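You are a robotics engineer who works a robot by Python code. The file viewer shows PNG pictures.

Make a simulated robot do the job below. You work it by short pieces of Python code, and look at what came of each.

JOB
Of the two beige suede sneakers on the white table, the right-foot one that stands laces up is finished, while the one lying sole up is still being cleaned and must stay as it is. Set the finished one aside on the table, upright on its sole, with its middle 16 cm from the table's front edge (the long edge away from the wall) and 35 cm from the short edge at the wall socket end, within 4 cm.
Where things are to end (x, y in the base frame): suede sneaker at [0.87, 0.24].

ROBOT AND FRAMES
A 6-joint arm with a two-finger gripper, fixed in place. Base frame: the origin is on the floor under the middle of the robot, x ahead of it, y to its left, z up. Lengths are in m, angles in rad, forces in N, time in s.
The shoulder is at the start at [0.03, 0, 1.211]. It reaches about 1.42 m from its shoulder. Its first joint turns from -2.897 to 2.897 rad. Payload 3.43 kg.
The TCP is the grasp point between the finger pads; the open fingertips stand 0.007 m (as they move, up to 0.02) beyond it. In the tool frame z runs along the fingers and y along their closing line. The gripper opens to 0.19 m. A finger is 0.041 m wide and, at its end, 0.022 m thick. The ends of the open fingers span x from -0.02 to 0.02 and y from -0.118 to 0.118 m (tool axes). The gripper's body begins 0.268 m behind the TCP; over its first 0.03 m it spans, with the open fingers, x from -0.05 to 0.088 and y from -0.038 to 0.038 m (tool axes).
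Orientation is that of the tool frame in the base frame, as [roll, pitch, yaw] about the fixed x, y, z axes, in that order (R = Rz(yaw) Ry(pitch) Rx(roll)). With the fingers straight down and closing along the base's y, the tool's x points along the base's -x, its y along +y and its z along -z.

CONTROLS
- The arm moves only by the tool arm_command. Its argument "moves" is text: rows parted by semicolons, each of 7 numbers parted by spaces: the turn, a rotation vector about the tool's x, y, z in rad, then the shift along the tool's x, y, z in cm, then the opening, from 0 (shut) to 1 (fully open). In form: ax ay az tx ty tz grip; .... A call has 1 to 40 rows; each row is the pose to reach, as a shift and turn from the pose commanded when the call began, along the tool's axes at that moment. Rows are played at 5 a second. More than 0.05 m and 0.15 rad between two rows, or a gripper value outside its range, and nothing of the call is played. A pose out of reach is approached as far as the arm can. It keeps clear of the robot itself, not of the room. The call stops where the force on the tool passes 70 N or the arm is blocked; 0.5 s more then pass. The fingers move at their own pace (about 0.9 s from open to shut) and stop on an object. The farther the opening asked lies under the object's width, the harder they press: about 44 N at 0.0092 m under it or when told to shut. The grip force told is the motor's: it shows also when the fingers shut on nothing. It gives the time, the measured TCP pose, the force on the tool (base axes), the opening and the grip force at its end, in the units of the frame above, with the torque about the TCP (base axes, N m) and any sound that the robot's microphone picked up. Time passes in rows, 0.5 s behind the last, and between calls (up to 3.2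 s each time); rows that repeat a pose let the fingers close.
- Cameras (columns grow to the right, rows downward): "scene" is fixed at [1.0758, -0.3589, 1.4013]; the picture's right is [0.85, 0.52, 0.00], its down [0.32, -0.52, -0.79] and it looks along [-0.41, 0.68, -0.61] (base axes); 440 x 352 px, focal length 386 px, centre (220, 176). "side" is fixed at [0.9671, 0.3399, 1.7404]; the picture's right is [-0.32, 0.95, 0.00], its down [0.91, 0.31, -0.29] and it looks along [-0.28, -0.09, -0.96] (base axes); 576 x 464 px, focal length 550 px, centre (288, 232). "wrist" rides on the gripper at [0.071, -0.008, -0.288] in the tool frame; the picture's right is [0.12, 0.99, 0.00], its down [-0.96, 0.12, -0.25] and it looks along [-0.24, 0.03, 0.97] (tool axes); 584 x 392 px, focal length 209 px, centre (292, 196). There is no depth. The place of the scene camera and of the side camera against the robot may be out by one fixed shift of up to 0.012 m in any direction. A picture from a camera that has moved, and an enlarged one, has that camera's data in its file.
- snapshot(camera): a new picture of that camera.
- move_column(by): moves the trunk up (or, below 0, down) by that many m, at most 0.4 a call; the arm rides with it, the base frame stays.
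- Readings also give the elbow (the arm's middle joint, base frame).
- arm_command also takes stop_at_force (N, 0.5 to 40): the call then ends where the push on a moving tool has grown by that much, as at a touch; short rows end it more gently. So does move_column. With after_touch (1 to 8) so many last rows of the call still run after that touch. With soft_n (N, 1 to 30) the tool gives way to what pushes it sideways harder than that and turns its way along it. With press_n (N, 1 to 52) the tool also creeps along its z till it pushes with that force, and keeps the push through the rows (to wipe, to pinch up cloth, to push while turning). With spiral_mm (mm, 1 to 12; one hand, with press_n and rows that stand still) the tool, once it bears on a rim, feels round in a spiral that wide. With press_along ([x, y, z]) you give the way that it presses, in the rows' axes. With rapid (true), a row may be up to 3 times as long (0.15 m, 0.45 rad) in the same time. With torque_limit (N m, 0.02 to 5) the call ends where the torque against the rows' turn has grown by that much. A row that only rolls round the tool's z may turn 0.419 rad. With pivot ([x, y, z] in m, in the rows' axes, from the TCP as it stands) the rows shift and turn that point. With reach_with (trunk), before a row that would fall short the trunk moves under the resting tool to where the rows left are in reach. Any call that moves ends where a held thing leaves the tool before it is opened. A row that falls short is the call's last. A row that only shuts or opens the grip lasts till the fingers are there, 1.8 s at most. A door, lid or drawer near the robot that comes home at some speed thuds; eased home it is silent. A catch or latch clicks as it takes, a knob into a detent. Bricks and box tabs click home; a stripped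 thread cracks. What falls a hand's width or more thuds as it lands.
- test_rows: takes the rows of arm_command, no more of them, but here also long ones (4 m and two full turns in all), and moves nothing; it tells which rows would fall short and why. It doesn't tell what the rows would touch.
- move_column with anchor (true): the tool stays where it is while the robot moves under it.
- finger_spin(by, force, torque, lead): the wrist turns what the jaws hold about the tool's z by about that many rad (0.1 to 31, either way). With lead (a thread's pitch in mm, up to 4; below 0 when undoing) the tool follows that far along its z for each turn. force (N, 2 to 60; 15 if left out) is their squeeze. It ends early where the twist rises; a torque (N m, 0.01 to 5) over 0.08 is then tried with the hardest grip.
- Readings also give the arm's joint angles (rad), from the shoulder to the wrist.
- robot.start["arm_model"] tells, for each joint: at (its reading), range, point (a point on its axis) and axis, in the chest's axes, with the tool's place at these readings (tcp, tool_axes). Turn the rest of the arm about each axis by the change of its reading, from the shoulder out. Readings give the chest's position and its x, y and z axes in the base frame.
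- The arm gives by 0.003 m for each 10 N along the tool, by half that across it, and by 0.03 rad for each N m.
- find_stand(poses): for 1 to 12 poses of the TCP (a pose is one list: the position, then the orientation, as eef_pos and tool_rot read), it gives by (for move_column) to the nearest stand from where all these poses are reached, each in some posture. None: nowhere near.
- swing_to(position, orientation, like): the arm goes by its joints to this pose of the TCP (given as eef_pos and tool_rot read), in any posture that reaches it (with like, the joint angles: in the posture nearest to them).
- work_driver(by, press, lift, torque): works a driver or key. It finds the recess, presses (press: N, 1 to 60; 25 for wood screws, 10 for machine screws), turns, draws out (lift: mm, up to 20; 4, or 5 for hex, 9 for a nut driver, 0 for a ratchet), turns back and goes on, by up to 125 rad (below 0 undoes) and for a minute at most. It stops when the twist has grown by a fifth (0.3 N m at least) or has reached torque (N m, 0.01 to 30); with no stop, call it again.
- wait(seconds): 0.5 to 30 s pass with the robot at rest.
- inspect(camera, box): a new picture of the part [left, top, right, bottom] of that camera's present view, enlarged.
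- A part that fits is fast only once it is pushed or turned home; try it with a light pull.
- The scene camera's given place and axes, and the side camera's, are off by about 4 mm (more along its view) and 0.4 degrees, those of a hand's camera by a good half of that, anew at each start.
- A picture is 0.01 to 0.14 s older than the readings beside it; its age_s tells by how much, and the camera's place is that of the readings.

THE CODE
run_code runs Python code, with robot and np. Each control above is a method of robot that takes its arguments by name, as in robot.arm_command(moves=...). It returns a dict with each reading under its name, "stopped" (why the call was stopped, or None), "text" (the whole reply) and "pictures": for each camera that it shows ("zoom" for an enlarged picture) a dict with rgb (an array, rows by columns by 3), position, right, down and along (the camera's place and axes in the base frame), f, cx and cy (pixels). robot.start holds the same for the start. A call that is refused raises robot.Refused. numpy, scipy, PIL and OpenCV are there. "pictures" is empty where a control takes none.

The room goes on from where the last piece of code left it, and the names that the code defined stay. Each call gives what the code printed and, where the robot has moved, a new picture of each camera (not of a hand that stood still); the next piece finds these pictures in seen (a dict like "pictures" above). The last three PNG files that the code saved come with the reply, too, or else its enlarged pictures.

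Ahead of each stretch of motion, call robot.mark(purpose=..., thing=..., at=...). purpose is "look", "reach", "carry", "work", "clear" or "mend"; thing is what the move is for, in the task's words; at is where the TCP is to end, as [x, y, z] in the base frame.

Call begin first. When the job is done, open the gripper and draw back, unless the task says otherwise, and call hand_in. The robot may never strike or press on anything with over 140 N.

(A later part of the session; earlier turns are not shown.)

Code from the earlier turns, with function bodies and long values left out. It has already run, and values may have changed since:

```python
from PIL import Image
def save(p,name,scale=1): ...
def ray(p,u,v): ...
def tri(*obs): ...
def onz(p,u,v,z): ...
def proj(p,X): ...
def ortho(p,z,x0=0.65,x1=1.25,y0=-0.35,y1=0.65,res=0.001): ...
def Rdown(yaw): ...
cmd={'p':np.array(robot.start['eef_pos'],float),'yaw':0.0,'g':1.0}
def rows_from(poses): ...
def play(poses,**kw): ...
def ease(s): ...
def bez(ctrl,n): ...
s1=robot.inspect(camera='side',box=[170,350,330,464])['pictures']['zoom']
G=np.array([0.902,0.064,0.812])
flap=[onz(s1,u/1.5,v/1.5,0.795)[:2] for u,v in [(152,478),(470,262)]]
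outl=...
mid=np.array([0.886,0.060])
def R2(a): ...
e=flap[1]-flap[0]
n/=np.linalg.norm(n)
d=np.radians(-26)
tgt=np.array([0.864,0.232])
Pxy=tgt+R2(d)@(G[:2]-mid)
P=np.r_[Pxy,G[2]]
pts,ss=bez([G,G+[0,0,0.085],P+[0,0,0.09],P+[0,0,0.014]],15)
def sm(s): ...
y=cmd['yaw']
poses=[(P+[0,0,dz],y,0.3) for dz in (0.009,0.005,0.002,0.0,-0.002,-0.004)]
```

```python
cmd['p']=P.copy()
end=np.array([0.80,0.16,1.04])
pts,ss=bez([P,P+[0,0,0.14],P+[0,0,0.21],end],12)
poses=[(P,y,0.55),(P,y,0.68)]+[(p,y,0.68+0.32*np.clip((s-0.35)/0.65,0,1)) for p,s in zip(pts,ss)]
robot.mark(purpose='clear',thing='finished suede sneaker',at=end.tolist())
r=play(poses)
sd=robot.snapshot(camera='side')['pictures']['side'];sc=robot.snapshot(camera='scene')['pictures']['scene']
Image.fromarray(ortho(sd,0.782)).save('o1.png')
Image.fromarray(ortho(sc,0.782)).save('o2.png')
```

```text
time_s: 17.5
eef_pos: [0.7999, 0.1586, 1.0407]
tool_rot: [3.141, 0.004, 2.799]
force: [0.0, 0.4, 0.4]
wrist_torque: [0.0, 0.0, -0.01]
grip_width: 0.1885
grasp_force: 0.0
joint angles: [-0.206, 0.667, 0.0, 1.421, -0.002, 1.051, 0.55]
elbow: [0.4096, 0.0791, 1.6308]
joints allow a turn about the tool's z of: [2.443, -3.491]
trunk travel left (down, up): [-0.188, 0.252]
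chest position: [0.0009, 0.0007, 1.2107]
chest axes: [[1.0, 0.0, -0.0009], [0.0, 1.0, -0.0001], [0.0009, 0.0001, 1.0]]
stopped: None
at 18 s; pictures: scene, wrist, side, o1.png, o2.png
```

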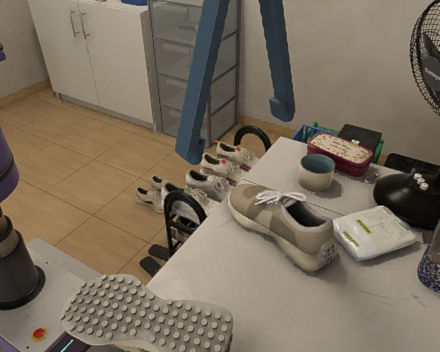

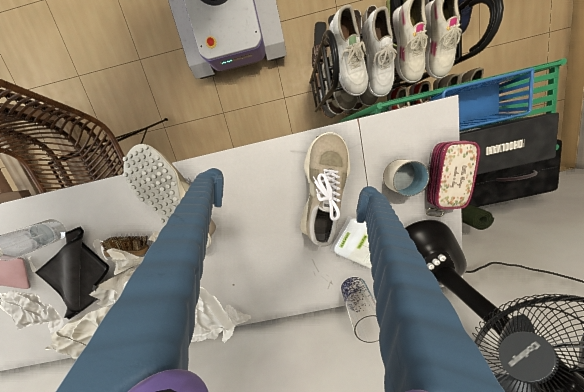

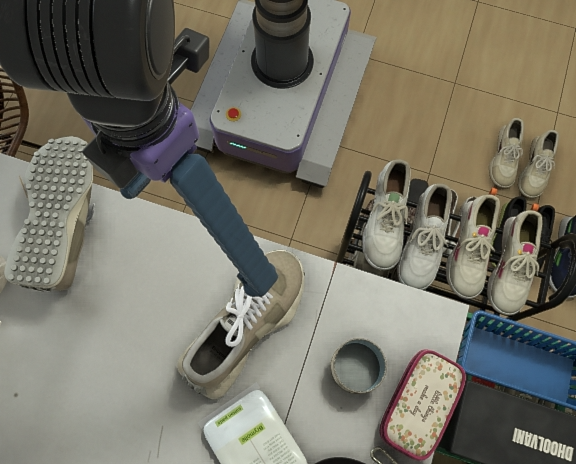

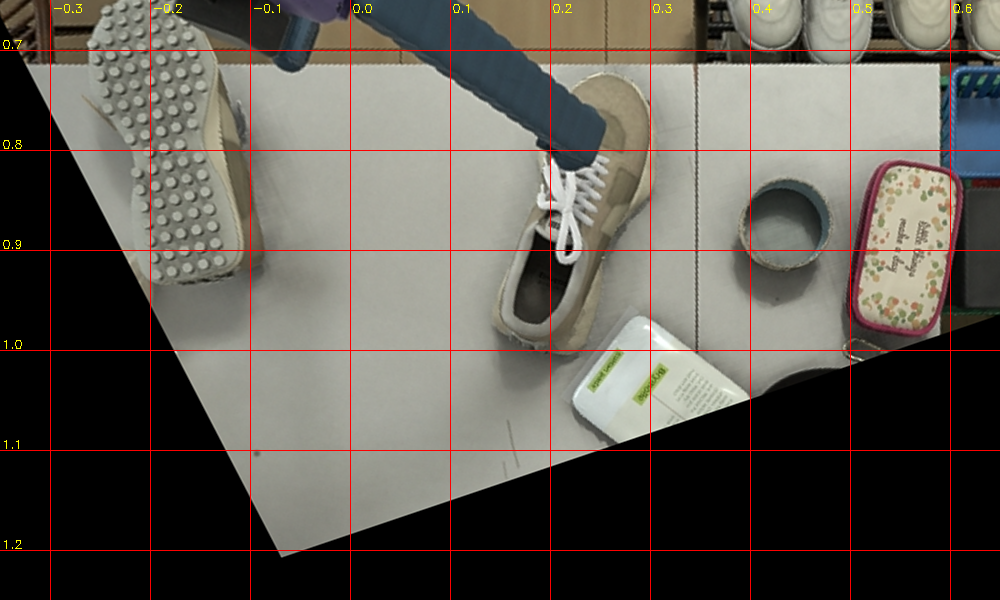

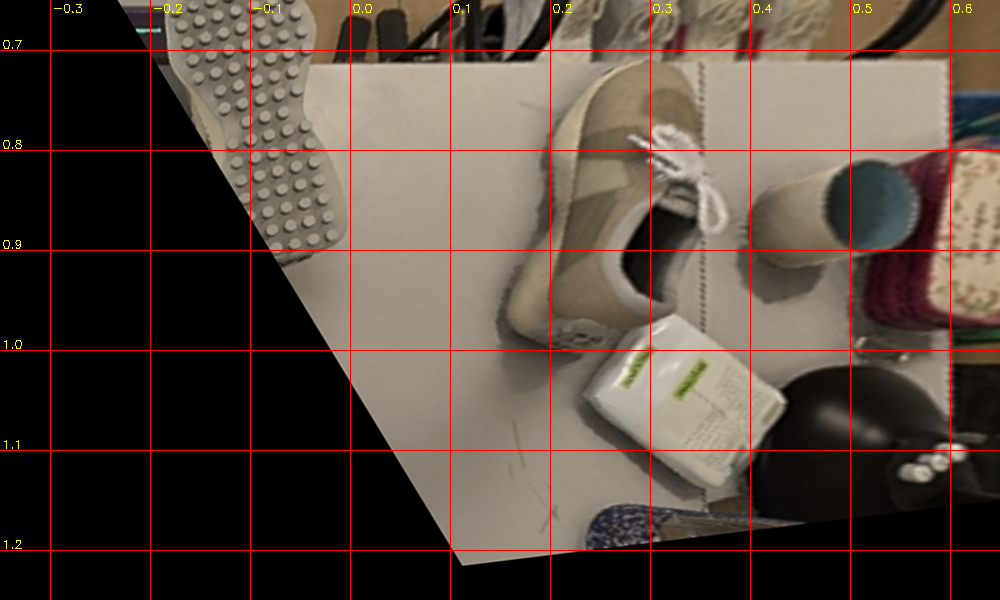

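Request:
hand_in()

```text
Handed in.
```

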